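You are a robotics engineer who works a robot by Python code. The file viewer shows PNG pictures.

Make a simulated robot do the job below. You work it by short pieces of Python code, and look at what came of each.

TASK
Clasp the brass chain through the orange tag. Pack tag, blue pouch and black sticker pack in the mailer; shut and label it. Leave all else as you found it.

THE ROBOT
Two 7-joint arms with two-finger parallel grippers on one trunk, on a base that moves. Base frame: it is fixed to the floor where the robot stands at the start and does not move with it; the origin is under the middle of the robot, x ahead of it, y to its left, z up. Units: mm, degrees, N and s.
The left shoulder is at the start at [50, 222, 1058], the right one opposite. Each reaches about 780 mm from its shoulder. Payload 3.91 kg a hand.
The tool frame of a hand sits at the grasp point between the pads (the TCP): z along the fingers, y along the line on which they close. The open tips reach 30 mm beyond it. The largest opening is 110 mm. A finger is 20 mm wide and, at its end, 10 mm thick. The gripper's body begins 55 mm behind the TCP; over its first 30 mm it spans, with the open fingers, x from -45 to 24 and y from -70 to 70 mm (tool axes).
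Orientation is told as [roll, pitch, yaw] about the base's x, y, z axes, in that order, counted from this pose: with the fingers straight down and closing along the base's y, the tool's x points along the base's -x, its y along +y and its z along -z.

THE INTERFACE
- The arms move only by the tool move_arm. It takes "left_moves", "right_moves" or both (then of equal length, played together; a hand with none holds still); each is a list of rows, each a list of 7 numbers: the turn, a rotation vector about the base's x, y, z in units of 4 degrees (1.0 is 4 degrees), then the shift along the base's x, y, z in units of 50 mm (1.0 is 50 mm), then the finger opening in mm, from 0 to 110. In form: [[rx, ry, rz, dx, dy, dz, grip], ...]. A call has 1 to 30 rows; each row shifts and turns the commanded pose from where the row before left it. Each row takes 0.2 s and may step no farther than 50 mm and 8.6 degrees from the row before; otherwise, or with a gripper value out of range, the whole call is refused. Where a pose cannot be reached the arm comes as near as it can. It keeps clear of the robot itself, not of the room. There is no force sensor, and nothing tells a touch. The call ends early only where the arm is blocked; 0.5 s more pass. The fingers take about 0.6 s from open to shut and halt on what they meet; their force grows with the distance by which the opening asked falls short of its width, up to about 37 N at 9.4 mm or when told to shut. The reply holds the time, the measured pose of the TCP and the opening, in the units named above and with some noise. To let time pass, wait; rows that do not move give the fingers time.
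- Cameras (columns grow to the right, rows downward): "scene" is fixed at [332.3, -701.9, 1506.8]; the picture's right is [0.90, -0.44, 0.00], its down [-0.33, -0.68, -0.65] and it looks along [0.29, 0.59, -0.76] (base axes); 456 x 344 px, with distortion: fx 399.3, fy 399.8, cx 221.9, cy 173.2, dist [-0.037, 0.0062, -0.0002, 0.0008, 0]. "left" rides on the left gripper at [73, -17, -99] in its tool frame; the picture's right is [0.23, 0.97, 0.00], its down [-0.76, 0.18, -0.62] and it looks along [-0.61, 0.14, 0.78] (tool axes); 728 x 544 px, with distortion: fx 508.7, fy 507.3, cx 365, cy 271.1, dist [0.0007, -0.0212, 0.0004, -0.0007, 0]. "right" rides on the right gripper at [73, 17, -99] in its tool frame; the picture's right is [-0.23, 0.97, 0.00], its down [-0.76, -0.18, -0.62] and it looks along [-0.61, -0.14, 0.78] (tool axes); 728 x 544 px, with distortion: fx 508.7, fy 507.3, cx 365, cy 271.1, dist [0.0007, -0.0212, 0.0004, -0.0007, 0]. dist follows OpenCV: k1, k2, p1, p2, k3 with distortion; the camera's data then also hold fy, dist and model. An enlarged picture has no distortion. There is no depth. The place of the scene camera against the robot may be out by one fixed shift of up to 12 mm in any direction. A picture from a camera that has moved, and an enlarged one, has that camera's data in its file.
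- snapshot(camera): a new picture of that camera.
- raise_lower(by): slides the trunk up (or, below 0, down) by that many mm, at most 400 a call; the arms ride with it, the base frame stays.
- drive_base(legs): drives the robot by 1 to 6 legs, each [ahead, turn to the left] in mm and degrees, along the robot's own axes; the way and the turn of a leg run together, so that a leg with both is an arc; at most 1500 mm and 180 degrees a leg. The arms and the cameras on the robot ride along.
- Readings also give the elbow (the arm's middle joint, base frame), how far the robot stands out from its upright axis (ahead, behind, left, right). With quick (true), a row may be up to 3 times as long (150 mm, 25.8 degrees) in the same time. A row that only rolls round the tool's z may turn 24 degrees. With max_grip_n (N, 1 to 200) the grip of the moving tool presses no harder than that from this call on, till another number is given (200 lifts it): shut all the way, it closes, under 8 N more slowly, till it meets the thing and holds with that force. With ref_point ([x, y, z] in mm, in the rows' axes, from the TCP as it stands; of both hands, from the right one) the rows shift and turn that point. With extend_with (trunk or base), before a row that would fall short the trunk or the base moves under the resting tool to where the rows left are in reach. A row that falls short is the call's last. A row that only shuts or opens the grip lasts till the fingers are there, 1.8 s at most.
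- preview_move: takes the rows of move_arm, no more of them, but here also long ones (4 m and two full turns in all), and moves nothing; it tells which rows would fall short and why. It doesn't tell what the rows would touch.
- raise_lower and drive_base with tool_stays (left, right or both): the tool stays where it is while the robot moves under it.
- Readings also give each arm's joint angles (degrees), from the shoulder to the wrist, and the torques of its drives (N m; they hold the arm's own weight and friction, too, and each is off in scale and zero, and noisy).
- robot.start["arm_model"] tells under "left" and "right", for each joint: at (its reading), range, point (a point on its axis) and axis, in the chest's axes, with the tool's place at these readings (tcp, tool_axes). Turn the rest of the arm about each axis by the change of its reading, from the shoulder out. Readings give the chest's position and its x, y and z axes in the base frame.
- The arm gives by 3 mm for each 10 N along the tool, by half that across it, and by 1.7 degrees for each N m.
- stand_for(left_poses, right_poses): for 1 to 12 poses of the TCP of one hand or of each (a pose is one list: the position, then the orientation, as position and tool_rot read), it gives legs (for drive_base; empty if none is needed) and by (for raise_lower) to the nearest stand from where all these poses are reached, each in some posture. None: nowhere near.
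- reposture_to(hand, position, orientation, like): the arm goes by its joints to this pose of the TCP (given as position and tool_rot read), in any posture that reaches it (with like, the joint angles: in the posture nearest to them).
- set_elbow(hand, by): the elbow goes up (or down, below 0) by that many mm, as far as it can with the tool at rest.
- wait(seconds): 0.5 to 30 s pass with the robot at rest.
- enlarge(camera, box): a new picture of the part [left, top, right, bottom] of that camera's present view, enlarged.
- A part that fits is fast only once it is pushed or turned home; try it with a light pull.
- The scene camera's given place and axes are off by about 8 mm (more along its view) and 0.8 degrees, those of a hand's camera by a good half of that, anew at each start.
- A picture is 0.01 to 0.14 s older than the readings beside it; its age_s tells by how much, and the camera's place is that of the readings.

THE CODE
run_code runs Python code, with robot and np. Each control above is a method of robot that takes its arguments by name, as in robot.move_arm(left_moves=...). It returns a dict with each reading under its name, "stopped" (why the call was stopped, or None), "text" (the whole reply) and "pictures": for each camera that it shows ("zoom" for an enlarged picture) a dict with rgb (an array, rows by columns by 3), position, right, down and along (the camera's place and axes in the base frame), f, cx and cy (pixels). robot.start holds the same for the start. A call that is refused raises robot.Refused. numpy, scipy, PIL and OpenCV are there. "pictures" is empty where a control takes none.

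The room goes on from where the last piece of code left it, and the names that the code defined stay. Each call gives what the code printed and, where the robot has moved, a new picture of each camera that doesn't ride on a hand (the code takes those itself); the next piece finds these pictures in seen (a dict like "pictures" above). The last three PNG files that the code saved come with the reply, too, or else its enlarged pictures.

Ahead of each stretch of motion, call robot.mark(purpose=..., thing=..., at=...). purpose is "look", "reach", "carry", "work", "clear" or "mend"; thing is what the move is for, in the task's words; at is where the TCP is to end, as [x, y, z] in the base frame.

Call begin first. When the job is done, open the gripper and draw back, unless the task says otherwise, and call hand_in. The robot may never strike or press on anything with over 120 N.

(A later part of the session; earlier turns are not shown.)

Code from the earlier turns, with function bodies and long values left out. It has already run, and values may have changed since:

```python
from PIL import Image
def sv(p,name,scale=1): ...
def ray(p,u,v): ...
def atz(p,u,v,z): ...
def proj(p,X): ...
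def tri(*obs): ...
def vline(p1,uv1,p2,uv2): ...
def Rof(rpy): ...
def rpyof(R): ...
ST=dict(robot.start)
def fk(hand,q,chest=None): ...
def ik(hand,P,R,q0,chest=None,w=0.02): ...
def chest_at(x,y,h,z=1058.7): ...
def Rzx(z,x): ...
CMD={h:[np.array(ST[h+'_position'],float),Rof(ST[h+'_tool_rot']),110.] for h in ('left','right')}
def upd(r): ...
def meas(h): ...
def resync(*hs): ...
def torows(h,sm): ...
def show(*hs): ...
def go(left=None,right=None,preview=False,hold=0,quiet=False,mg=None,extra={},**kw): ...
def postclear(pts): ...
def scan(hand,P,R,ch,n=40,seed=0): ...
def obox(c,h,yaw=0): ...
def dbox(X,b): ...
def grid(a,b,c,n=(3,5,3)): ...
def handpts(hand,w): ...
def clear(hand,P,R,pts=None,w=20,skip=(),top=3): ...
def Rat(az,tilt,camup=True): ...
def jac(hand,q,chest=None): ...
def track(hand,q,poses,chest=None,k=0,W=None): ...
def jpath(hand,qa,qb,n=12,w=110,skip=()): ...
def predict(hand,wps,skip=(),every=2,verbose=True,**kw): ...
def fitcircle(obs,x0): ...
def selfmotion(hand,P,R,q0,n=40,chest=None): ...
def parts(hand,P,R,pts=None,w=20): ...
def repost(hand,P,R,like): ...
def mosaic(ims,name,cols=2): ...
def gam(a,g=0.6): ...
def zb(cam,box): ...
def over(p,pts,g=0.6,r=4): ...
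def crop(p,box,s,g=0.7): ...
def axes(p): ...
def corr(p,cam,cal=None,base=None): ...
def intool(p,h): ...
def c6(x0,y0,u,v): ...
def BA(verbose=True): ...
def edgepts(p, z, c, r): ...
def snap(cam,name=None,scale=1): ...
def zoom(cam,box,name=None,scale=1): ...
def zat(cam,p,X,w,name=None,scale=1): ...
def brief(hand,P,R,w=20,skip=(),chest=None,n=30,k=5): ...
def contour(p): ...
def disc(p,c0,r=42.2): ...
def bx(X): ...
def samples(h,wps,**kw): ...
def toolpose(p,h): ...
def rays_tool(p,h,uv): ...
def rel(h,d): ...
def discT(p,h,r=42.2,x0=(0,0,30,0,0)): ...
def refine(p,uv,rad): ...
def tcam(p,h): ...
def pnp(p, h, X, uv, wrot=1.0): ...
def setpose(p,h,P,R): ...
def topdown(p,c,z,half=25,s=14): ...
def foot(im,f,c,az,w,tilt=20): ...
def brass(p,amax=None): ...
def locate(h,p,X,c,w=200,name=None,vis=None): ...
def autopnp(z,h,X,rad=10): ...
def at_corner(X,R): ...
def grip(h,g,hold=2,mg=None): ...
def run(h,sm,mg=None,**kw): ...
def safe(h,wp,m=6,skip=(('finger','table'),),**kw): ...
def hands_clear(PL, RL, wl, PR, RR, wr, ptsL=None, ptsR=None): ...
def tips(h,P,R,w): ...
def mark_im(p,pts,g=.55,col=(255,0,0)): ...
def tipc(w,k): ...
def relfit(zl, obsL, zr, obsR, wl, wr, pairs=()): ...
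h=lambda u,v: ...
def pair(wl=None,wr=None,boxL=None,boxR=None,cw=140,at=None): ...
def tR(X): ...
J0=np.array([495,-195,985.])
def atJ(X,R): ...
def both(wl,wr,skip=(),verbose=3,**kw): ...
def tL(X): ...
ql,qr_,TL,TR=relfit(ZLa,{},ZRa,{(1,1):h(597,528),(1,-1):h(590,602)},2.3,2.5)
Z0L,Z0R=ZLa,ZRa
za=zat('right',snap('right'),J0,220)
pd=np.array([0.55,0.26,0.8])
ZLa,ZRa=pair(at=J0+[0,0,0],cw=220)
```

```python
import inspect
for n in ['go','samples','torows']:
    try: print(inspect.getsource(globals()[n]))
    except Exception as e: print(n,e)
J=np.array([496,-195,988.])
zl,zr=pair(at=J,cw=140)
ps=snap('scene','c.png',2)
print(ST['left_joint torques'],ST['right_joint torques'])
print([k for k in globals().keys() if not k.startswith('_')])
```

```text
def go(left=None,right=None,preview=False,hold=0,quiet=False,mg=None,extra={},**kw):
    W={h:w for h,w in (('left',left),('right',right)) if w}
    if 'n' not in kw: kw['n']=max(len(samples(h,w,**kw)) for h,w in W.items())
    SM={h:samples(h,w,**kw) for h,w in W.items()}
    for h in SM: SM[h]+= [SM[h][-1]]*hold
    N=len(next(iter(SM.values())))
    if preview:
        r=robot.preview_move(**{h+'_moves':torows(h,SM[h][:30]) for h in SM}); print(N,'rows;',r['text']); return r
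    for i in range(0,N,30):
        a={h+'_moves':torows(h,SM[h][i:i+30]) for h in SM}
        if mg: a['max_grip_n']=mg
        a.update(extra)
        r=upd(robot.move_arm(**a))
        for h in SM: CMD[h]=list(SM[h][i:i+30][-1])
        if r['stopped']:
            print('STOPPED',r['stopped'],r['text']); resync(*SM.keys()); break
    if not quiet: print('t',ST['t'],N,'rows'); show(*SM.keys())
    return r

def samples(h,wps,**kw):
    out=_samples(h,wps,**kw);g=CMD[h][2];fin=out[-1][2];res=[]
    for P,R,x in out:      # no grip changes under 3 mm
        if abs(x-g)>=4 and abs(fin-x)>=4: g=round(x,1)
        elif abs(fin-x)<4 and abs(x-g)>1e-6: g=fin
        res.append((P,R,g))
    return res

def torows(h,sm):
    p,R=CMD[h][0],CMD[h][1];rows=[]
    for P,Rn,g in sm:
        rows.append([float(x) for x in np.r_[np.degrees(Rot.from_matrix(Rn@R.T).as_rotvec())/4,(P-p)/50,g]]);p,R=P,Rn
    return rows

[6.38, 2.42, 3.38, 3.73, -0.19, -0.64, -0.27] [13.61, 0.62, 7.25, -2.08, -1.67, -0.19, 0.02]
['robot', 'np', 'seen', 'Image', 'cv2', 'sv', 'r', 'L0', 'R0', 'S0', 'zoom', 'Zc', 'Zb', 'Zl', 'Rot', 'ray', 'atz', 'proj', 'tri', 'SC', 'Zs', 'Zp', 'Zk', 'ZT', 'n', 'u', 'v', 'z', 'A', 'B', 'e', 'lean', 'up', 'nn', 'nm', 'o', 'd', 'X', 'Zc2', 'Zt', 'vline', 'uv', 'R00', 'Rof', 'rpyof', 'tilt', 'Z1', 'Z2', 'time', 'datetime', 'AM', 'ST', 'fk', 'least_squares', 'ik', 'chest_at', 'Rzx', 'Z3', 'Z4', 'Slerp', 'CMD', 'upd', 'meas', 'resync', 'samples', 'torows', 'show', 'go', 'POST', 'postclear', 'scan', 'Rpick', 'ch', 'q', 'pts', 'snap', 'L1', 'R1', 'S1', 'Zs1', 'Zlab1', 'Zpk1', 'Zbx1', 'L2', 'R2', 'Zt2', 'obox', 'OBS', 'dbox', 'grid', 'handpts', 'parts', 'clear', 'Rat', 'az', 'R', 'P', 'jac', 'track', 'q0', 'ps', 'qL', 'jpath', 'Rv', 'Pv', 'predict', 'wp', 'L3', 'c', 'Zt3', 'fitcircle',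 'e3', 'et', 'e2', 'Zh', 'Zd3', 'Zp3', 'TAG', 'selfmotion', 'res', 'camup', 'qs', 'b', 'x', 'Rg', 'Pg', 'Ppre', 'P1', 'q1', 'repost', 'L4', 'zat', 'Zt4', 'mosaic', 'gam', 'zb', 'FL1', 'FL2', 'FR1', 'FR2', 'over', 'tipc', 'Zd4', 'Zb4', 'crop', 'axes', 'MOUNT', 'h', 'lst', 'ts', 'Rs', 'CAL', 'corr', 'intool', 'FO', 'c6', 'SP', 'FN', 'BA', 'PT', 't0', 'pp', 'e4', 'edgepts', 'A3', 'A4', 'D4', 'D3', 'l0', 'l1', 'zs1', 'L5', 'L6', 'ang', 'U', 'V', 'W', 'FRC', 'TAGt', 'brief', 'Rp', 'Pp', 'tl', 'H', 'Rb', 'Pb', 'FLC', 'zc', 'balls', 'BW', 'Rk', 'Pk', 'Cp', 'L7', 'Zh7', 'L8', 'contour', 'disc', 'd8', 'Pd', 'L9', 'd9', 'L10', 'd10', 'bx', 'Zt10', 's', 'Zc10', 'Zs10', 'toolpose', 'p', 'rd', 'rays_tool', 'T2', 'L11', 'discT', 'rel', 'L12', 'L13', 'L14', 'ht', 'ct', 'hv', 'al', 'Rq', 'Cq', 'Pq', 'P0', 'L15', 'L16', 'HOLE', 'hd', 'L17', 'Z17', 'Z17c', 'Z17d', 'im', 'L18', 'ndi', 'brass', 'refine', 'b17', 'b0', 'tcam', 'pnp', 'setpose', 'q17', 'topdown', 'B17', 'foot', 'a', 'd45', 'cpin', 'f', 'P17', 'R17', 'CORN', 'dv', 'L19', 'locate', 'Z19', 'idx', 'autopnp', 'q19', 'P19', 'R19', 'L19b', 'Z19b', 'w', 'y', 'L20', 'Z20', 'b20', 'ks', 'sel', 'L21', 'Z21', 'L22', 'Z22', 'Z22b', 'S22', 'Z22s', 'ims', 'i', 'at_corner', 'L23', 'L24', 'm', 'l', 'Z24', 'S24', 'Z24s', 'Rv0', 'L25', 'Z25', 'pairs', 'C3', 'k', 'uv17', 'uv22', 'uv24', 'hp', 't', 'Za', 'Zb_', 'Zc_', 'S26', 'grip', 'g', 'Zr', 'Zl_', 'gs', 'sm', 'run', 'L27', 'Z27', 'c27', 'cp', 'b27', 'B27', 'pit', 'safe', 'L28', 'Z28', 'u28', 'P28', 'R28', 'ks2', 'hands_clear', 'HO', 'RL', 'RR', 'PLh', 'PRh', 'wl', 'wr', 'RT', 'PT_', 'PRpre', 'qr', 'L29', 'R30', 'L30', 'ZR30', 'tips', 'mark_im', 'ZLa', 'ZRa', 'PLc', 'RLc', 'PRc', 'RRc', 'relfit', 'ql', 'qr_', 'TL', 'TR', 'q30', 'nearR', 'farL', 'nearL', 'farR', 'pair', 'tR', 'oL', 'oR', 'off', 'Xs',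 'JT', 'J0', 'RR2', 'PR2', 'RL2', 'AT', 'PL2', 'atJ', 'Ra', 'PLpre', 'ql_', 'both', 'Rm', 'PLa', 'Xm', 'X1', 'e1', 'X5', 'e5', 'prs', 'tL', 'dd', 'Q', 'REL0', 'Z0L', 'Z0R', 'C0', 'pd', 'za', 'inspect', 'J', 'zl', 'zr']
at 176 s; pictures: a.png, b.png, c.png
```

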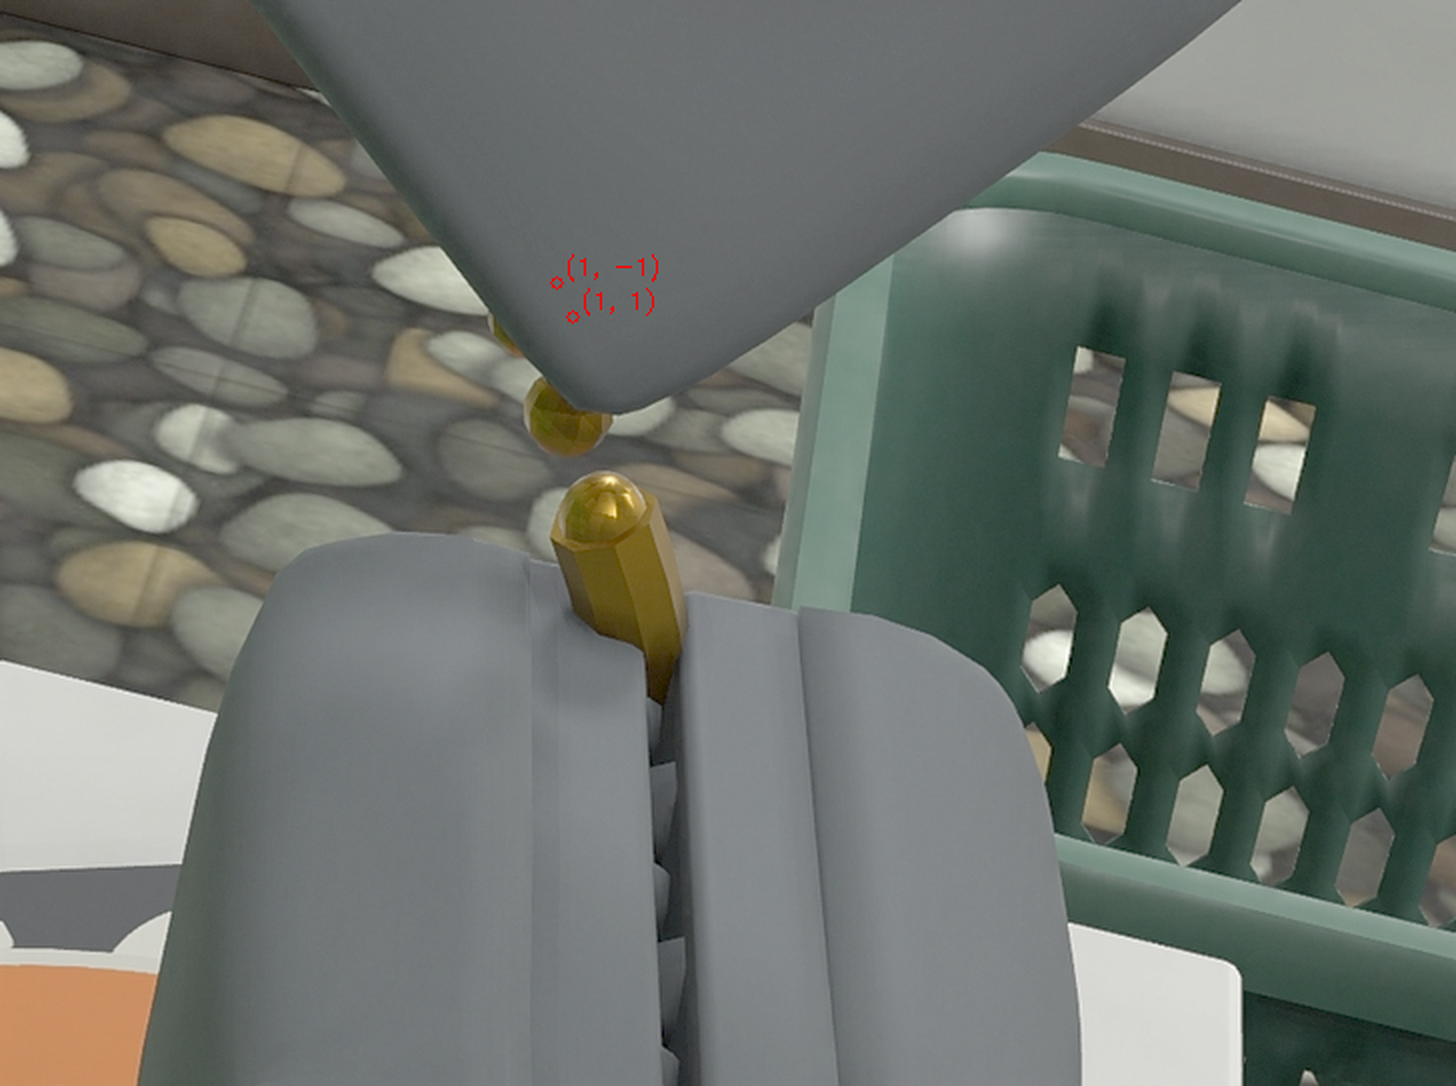

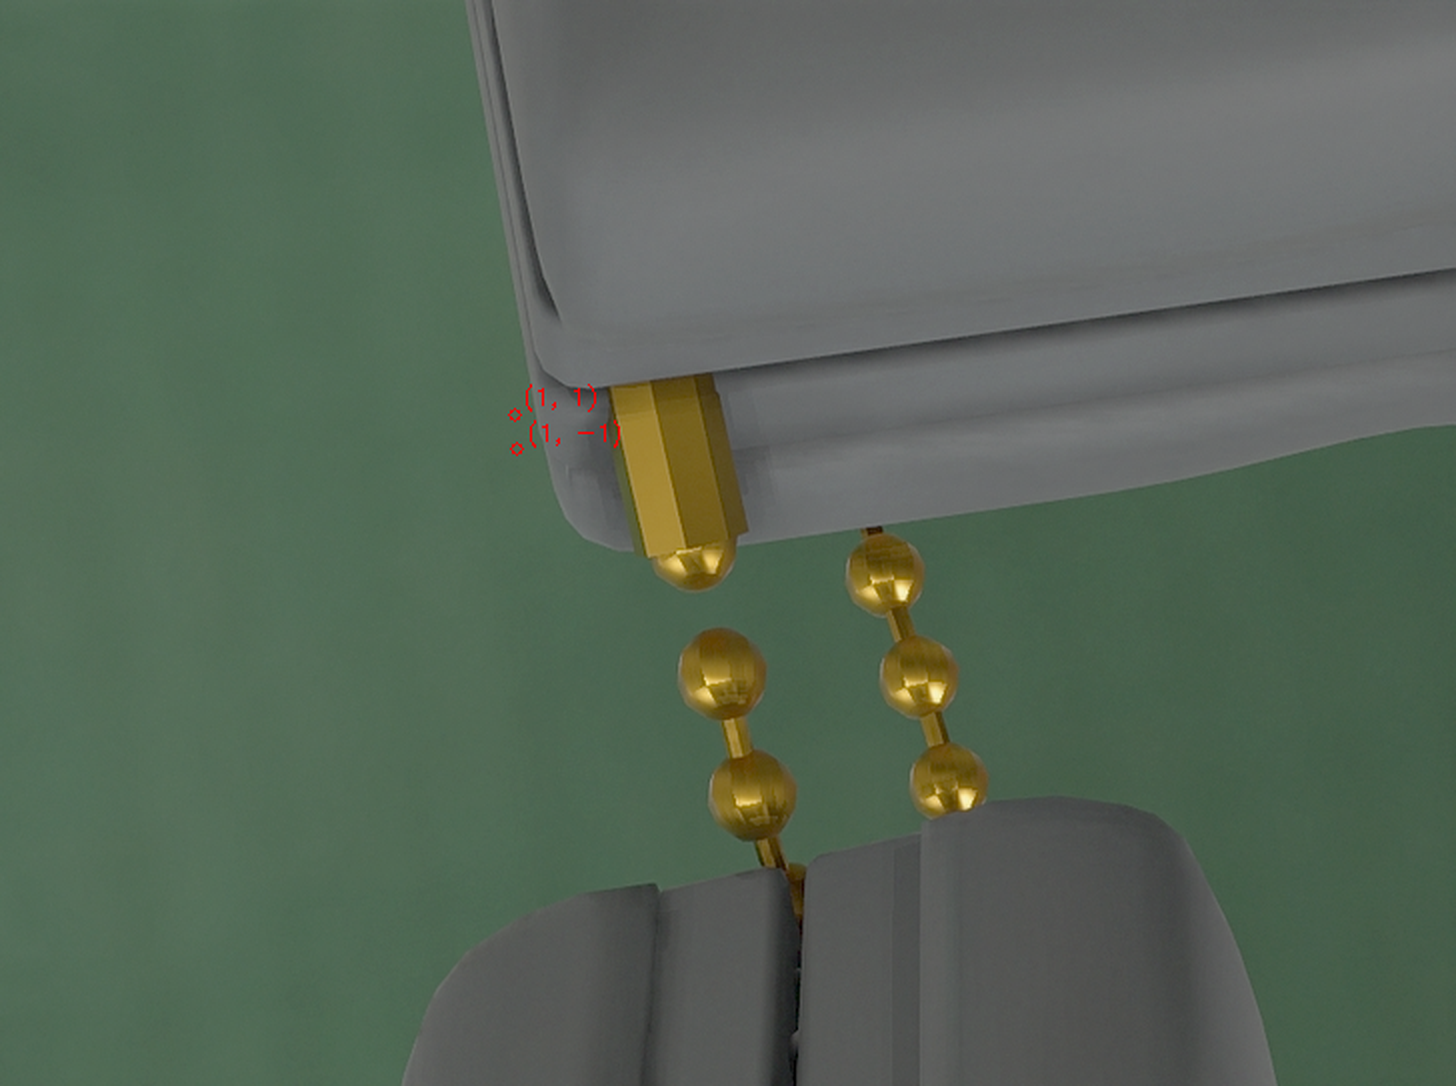

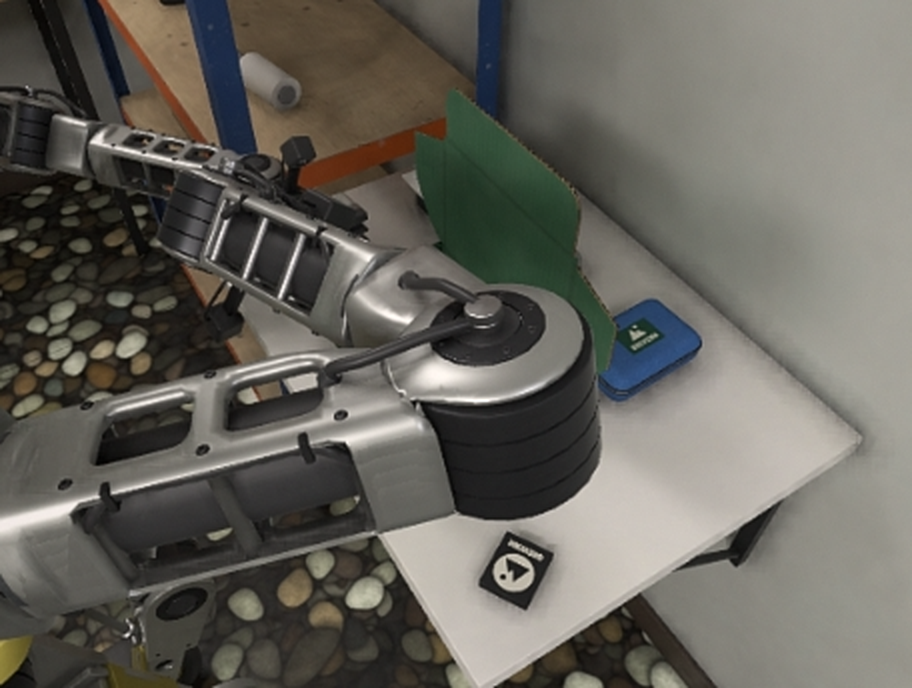

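```python
print(pd)
pd=np.array(pd,float);pd/=np.linalg.norm(pd)
robot.mark(purpose='work',thing='brass chain clasp',at=list(map(float,CMD['right'][0]+pd*5)))
go(right=[(CMD['right'][0]+pd*5,None,None)],n=3)
show('left')
print(ST['left_joint torques'],ST['right_joint torques'])
zl,zr=pair(at=J+pd*2,cw=160)
```

```text
[0.6 0.3 0.8]
t 176.7 3 rows
right p [ 490.6 -197.4 1025.3] err [-2.7 -1.6 -2.1] rerr [-0.5  0.8  0.1] w 0.0 q [100.1, 23.5, -104.4, 129.7, 45.2, -76.4, 95.6] elb [442.4, -519.5, 1231.4]
left p [ 492.3 -168.8  976.4] err [4.  1.8 4.3] rerr [-0.7 -0.4  0.5] w 0.2 q [29.3, 44.1, -53.9, 105.1, 142.9, -34.1, 85.4] elb [231.9, 202.5, 995.7]
[4.45, 2.9, 1.59, 3.14, -0.71, -0.97, -0.24] [14.88, 1.41, 8.78, -2.75, -2.57, -0.14, 0.04]
at 177 s; pictures: scene, a.png, b.png
```

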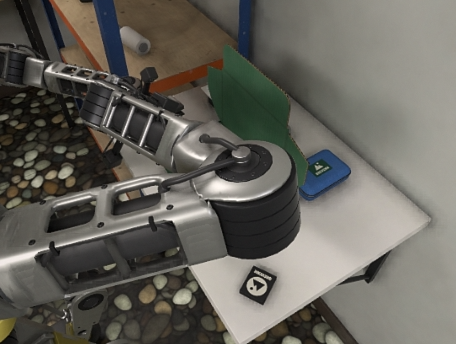

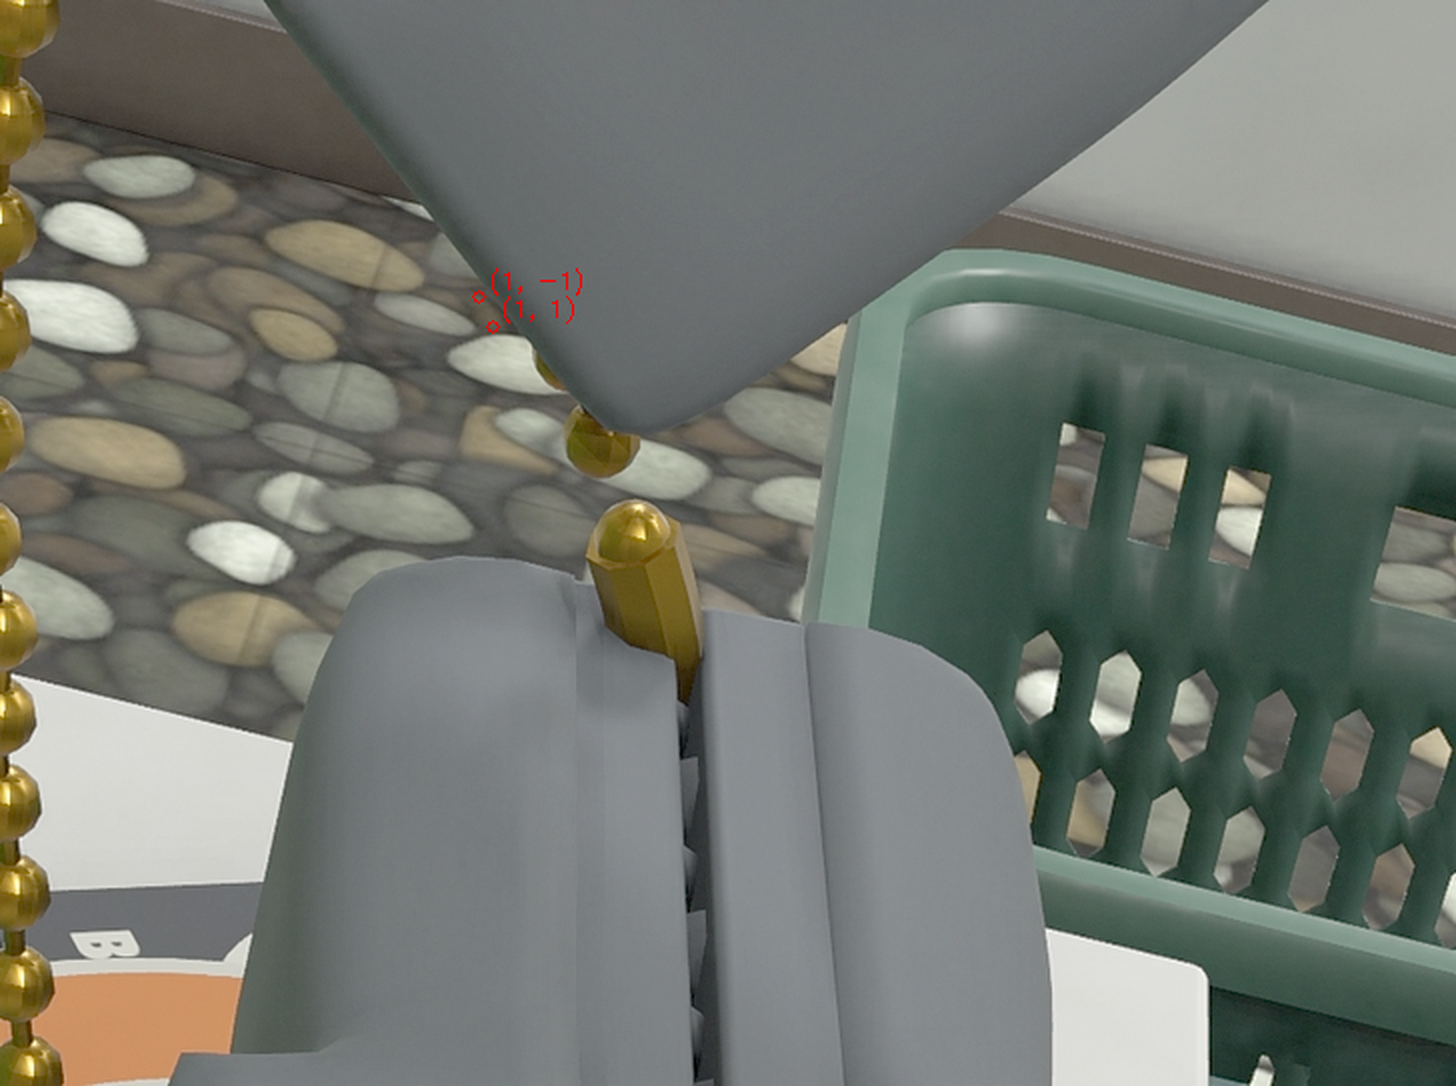

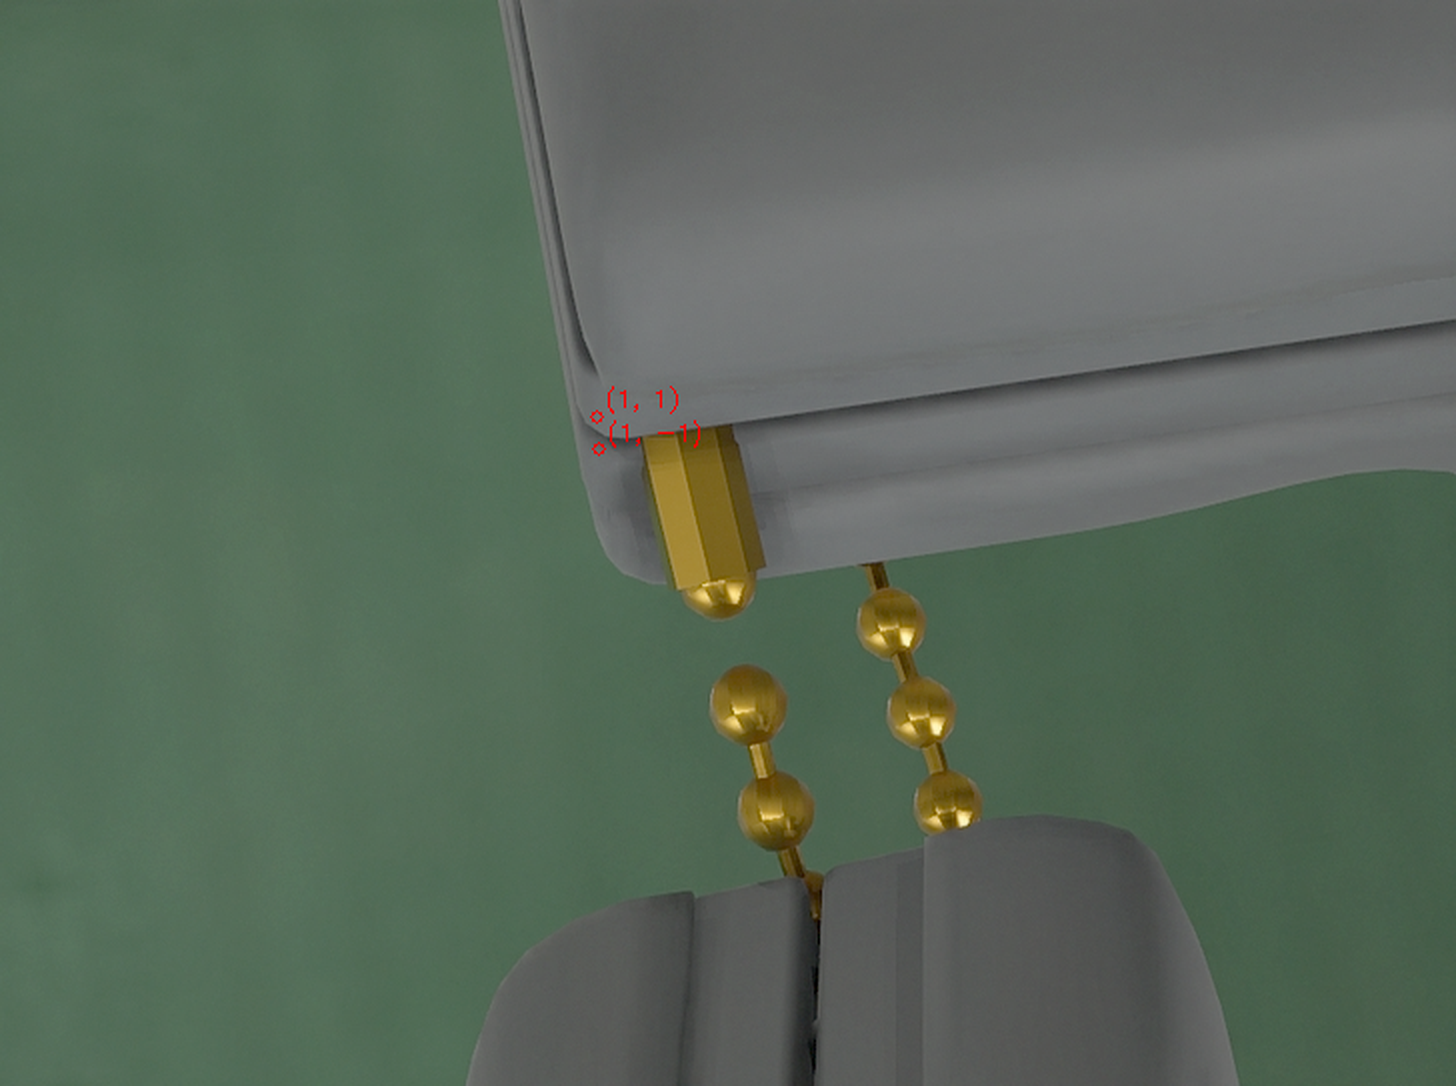

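```python
robot.mark(purpose='work',thing='brass chain clasp',at=list(map(float,CMD['right'][0]+pd*5)))
go(right=[(CMD['right'][0]+pd*5,None,None)],n=3)
show('left')
print(ST['left_joint torques'],ST['right_joint torques'])
zl,zr=pair(at=J+pd*4,cw=160)
```

```text
t 178.3 3 rows
right p [ 492.9 -195.6 1024.6] err [-3.1 -1.1 -6.7] rerr [-0.9  1.1 -0.1] w 0.0 q [100.3, 23.4, -104.0, 128.9, 46.3, -76.0, 94.7] elb [445.7, -522.5, 1231.8]
left p [ 493.3 -167.9  976.9] err [5.  2.7 4.8] rerr [-1.  -0.5  0.8] w 0.2 q [29.3, 44.0, -53.6, 105.1, 143.1, -34.0, 85.3] elb [231.9, 202.5, 995.7]
[2.65, 2.4, -0.17, 3.0, -1.02, -1.38, -0.29] [16.37, 1.39, 10.08, -3.18, -3.22, -0.29, 0.02]
at 179 s; pictures: scene, a.png, b.png
```

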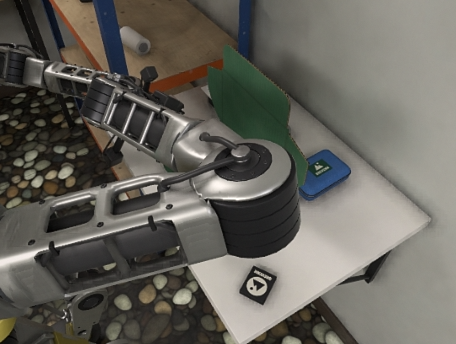

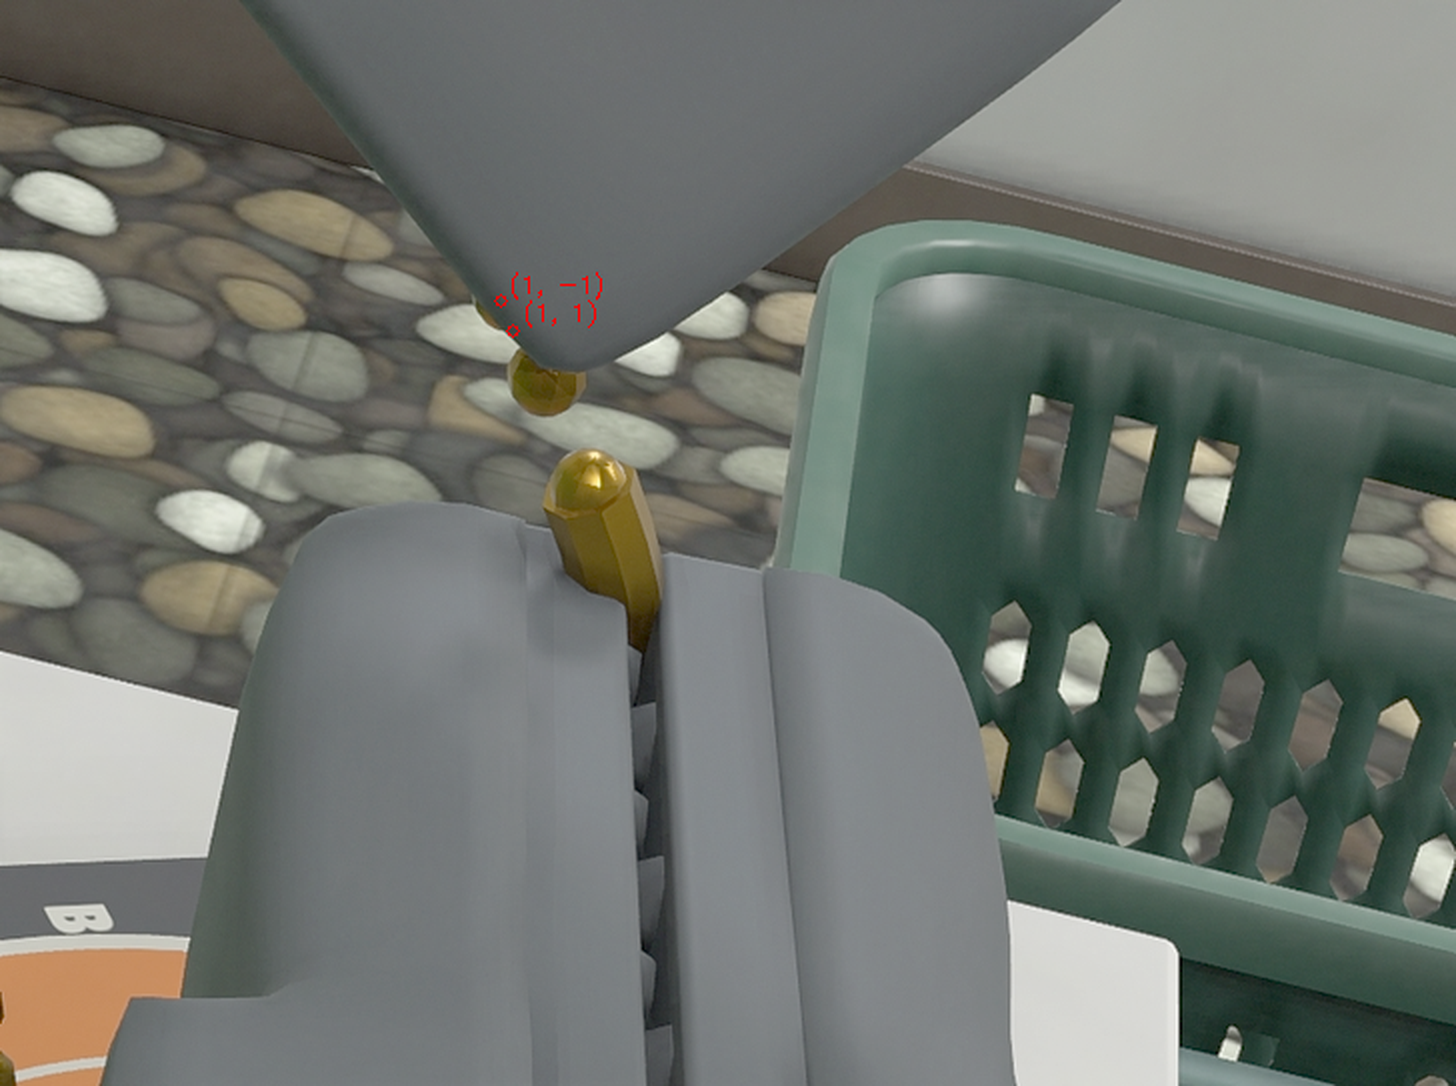

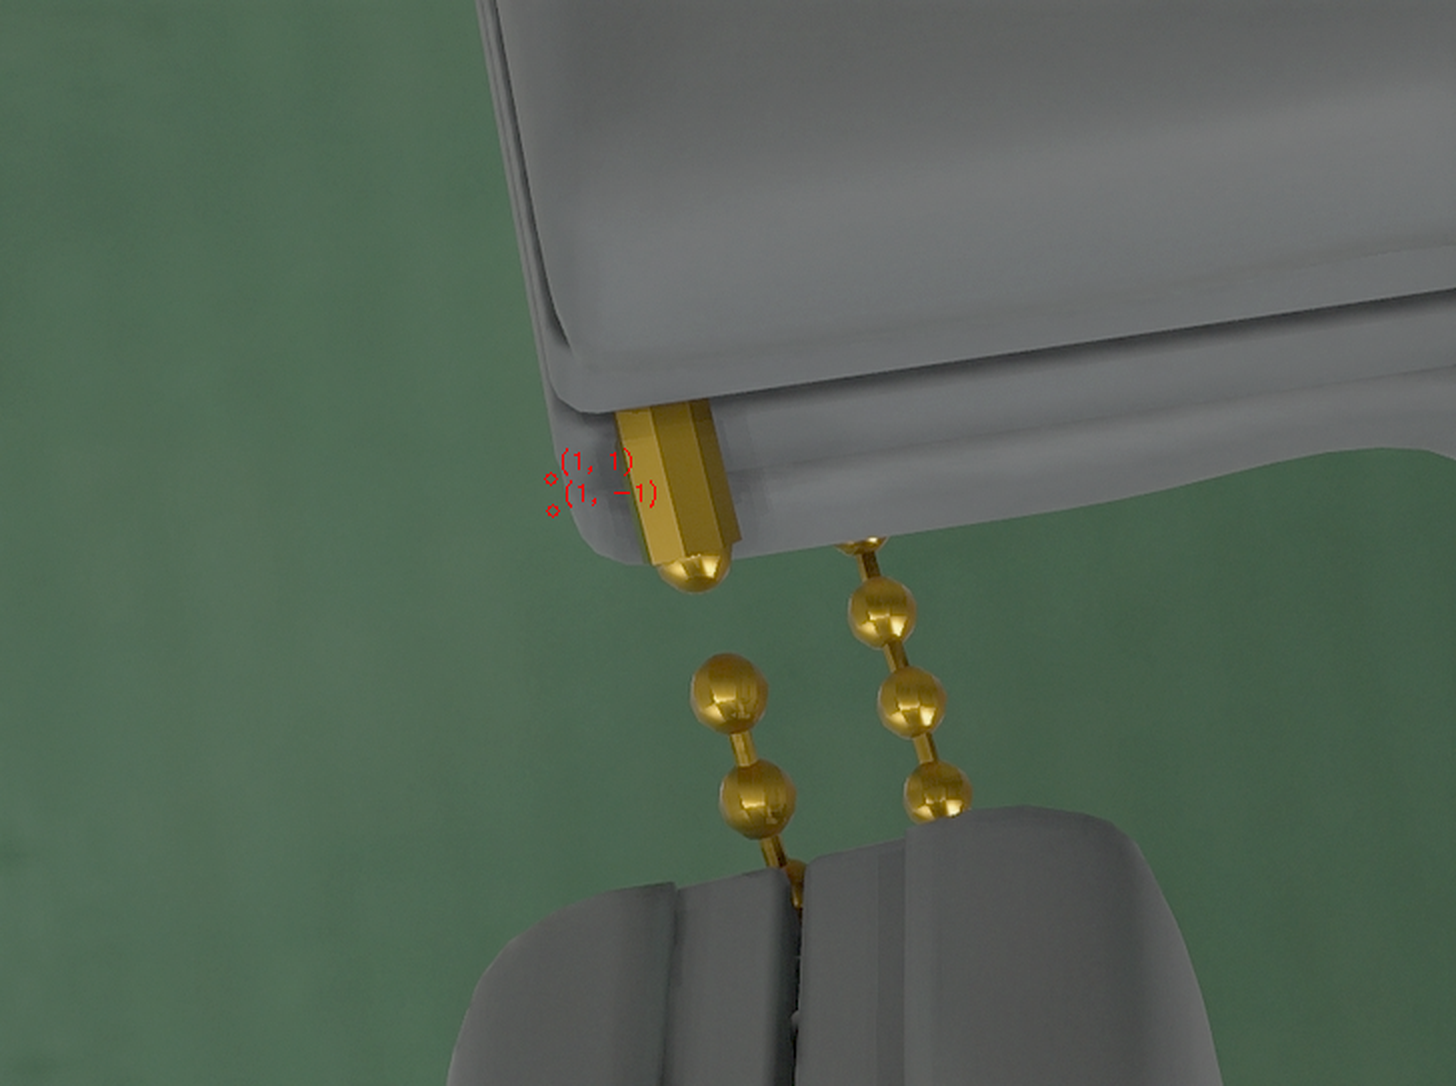

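```python
def rgb(p): return p['rgb'] if 'rgb' in p else p['raw']['rgb']
ims=[Image.fromarray(np.uint8(rgb(globals()[k]))).resize((728,544)) for k in ['Zc','Zc2','Zc10','Z17']]
M=Image.new('RGB',(1456,1088))
for i,im in enumerate(ims): M.paste(im,((i%2)*728,(i//2)*544))
M.save('a.png')
Image.fromarray(np.uint8(rgb(Z0R))).resize((1456,1086)).save('b.png')
```

```text
at 179 s; pictures: a.png, b.png
```

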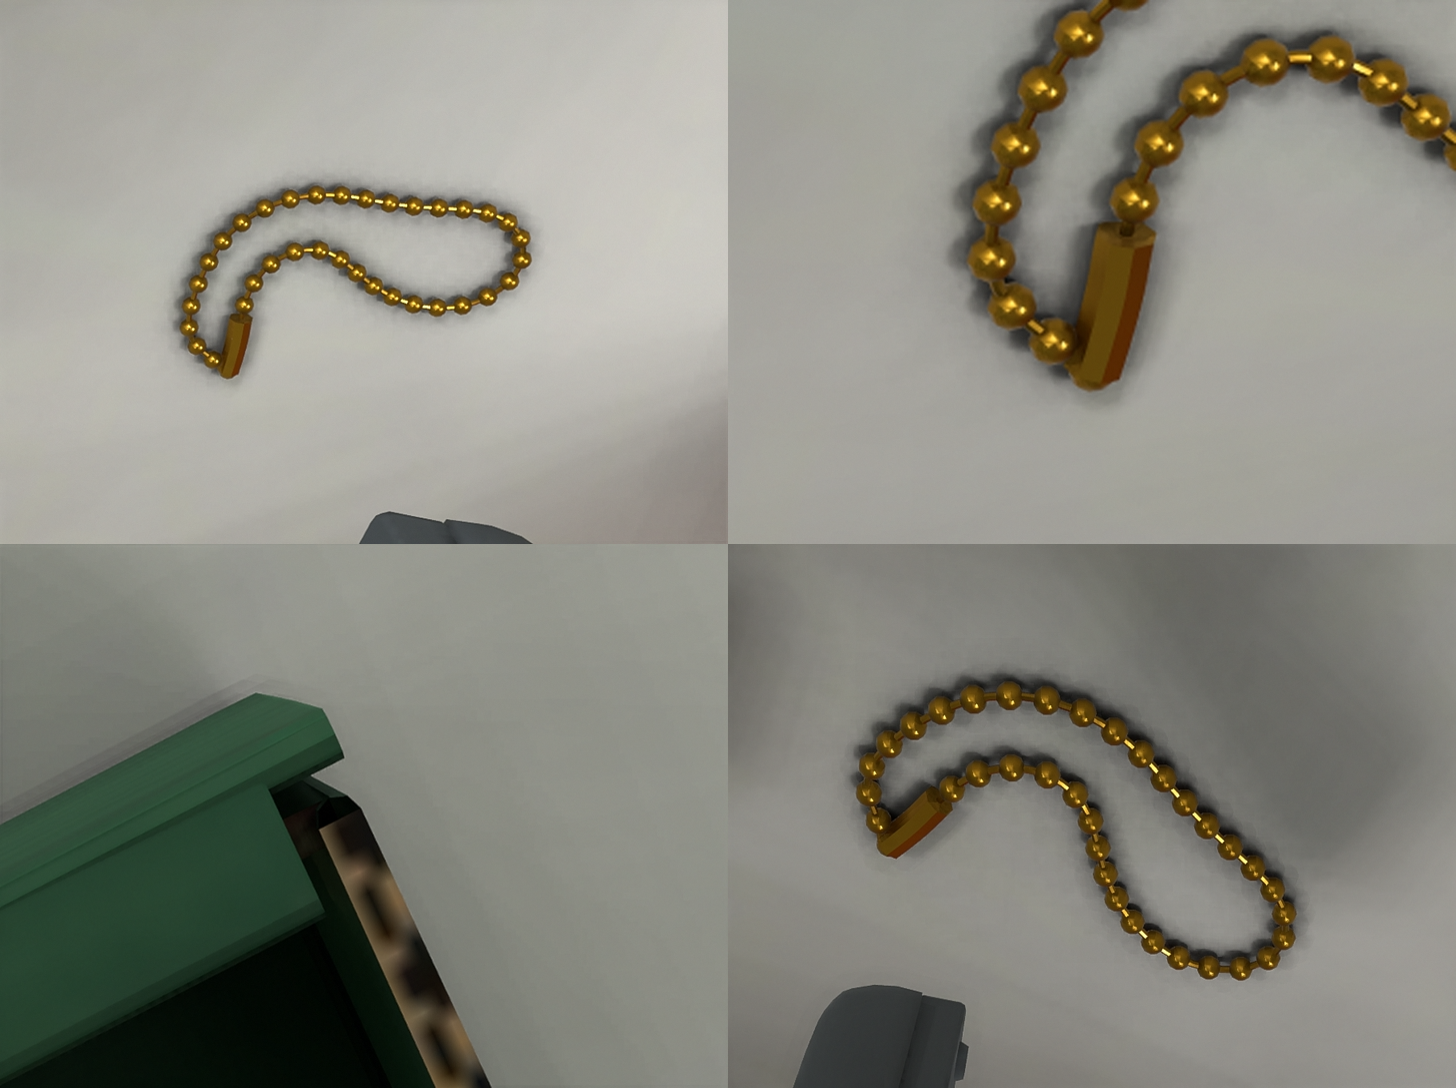

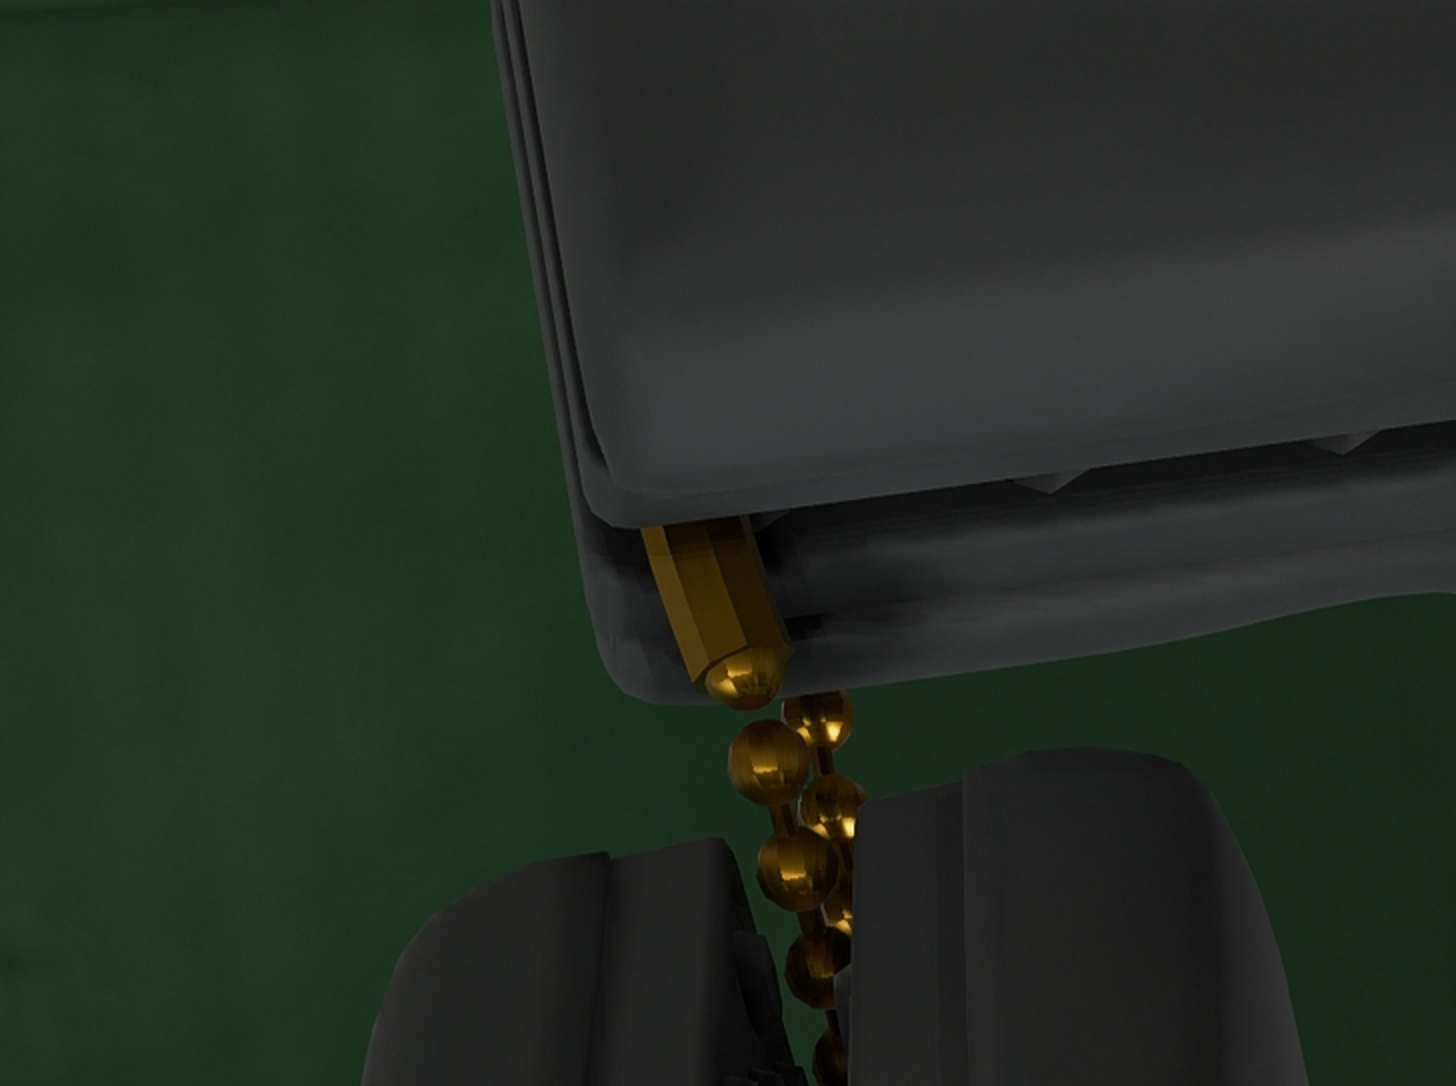

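```python
def force(h,t1,t0,X=None):
    q=np.array(ST[h+'_joint angles']);p,R,Jm=jac(h,q)
    Jv=Jm[:3]*180/np.pi/1000; Jw=Jm[3:]/200*180/np.pi
    if X is not None:
        rr=(X-p)/1000; Jv=Jv+np.cross(Jw.T,rr).T
    return np.linalg.lstsq(Jv.T,np.array(t1)-np.array(t0),rcond=None)[0]
TQ=[([6.38, 2.42, 3.38, 3.73, -0.19, -0.64, -0.27],[13.61, 0.62, 7.25, -2.08, -1.67, -0.19, 0.02]),
([4.45, 2.9, 1.59, 3.14, -0.71, -0.97, -0.24],[14.88, 1.41, 8.78, -2.75, -2.57, -0.14, 0.04]),
([2.65, 2.4, -0.17, 3.0, -1.02, -1.38, -0.29],[16.37, 1.39, 10.08, -3.18, -3.22, -0.29, 0.02])]
robot.mark(purpose='work',thing='brass chain clasp',at=list(map(float,CMD['right'][0]+pd*5)))
go(right=[(CMD['right'][0]+pd*5,None,None)],n=3)
show('left')
TQ.append((ST['left_joint torques'],ST['right_joint torques']))
for a,b in TQ: print(force('left',a,TQ[0][0],J),force('right',b,TQ[0][1],J))
zl,zr=pair(at=J+pd*6,cw=160)
```

```text
t 179.9 3 rows
right p [ 493.8 -195.3 1028.1] err [-4.9 -2.1 -7.2] rerr [-0.9  1.4 -0.2] w 0.0 q [100.6, 23.5, -103.6, 128.6, 47.2, -75.9, 94.2] elb [443.8, -522.4, 1232.6]
left p [ 493.8 -169.1  980. ] err [5.5 1.5 7.9] rerr [-1.2 -0.6  0.9] w 0.2 q [29.2, 44.0, -53.4, 105.2, 143.3, -33.8, 85.3] elb [229.5, 201.8, 995.0]
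[0. 0. 0.] [0. 0. 0.]
[-1.9 -0.3 -4. ] [1.7 0.4 3.5]
[-3.4 -3.  -7.5] [2.4 1.  7. ]
[ -5.9  -2.9 -11.2] [4.9 1.7 9.6]
at 180 s; pictures: scene, a.png, b.png
```

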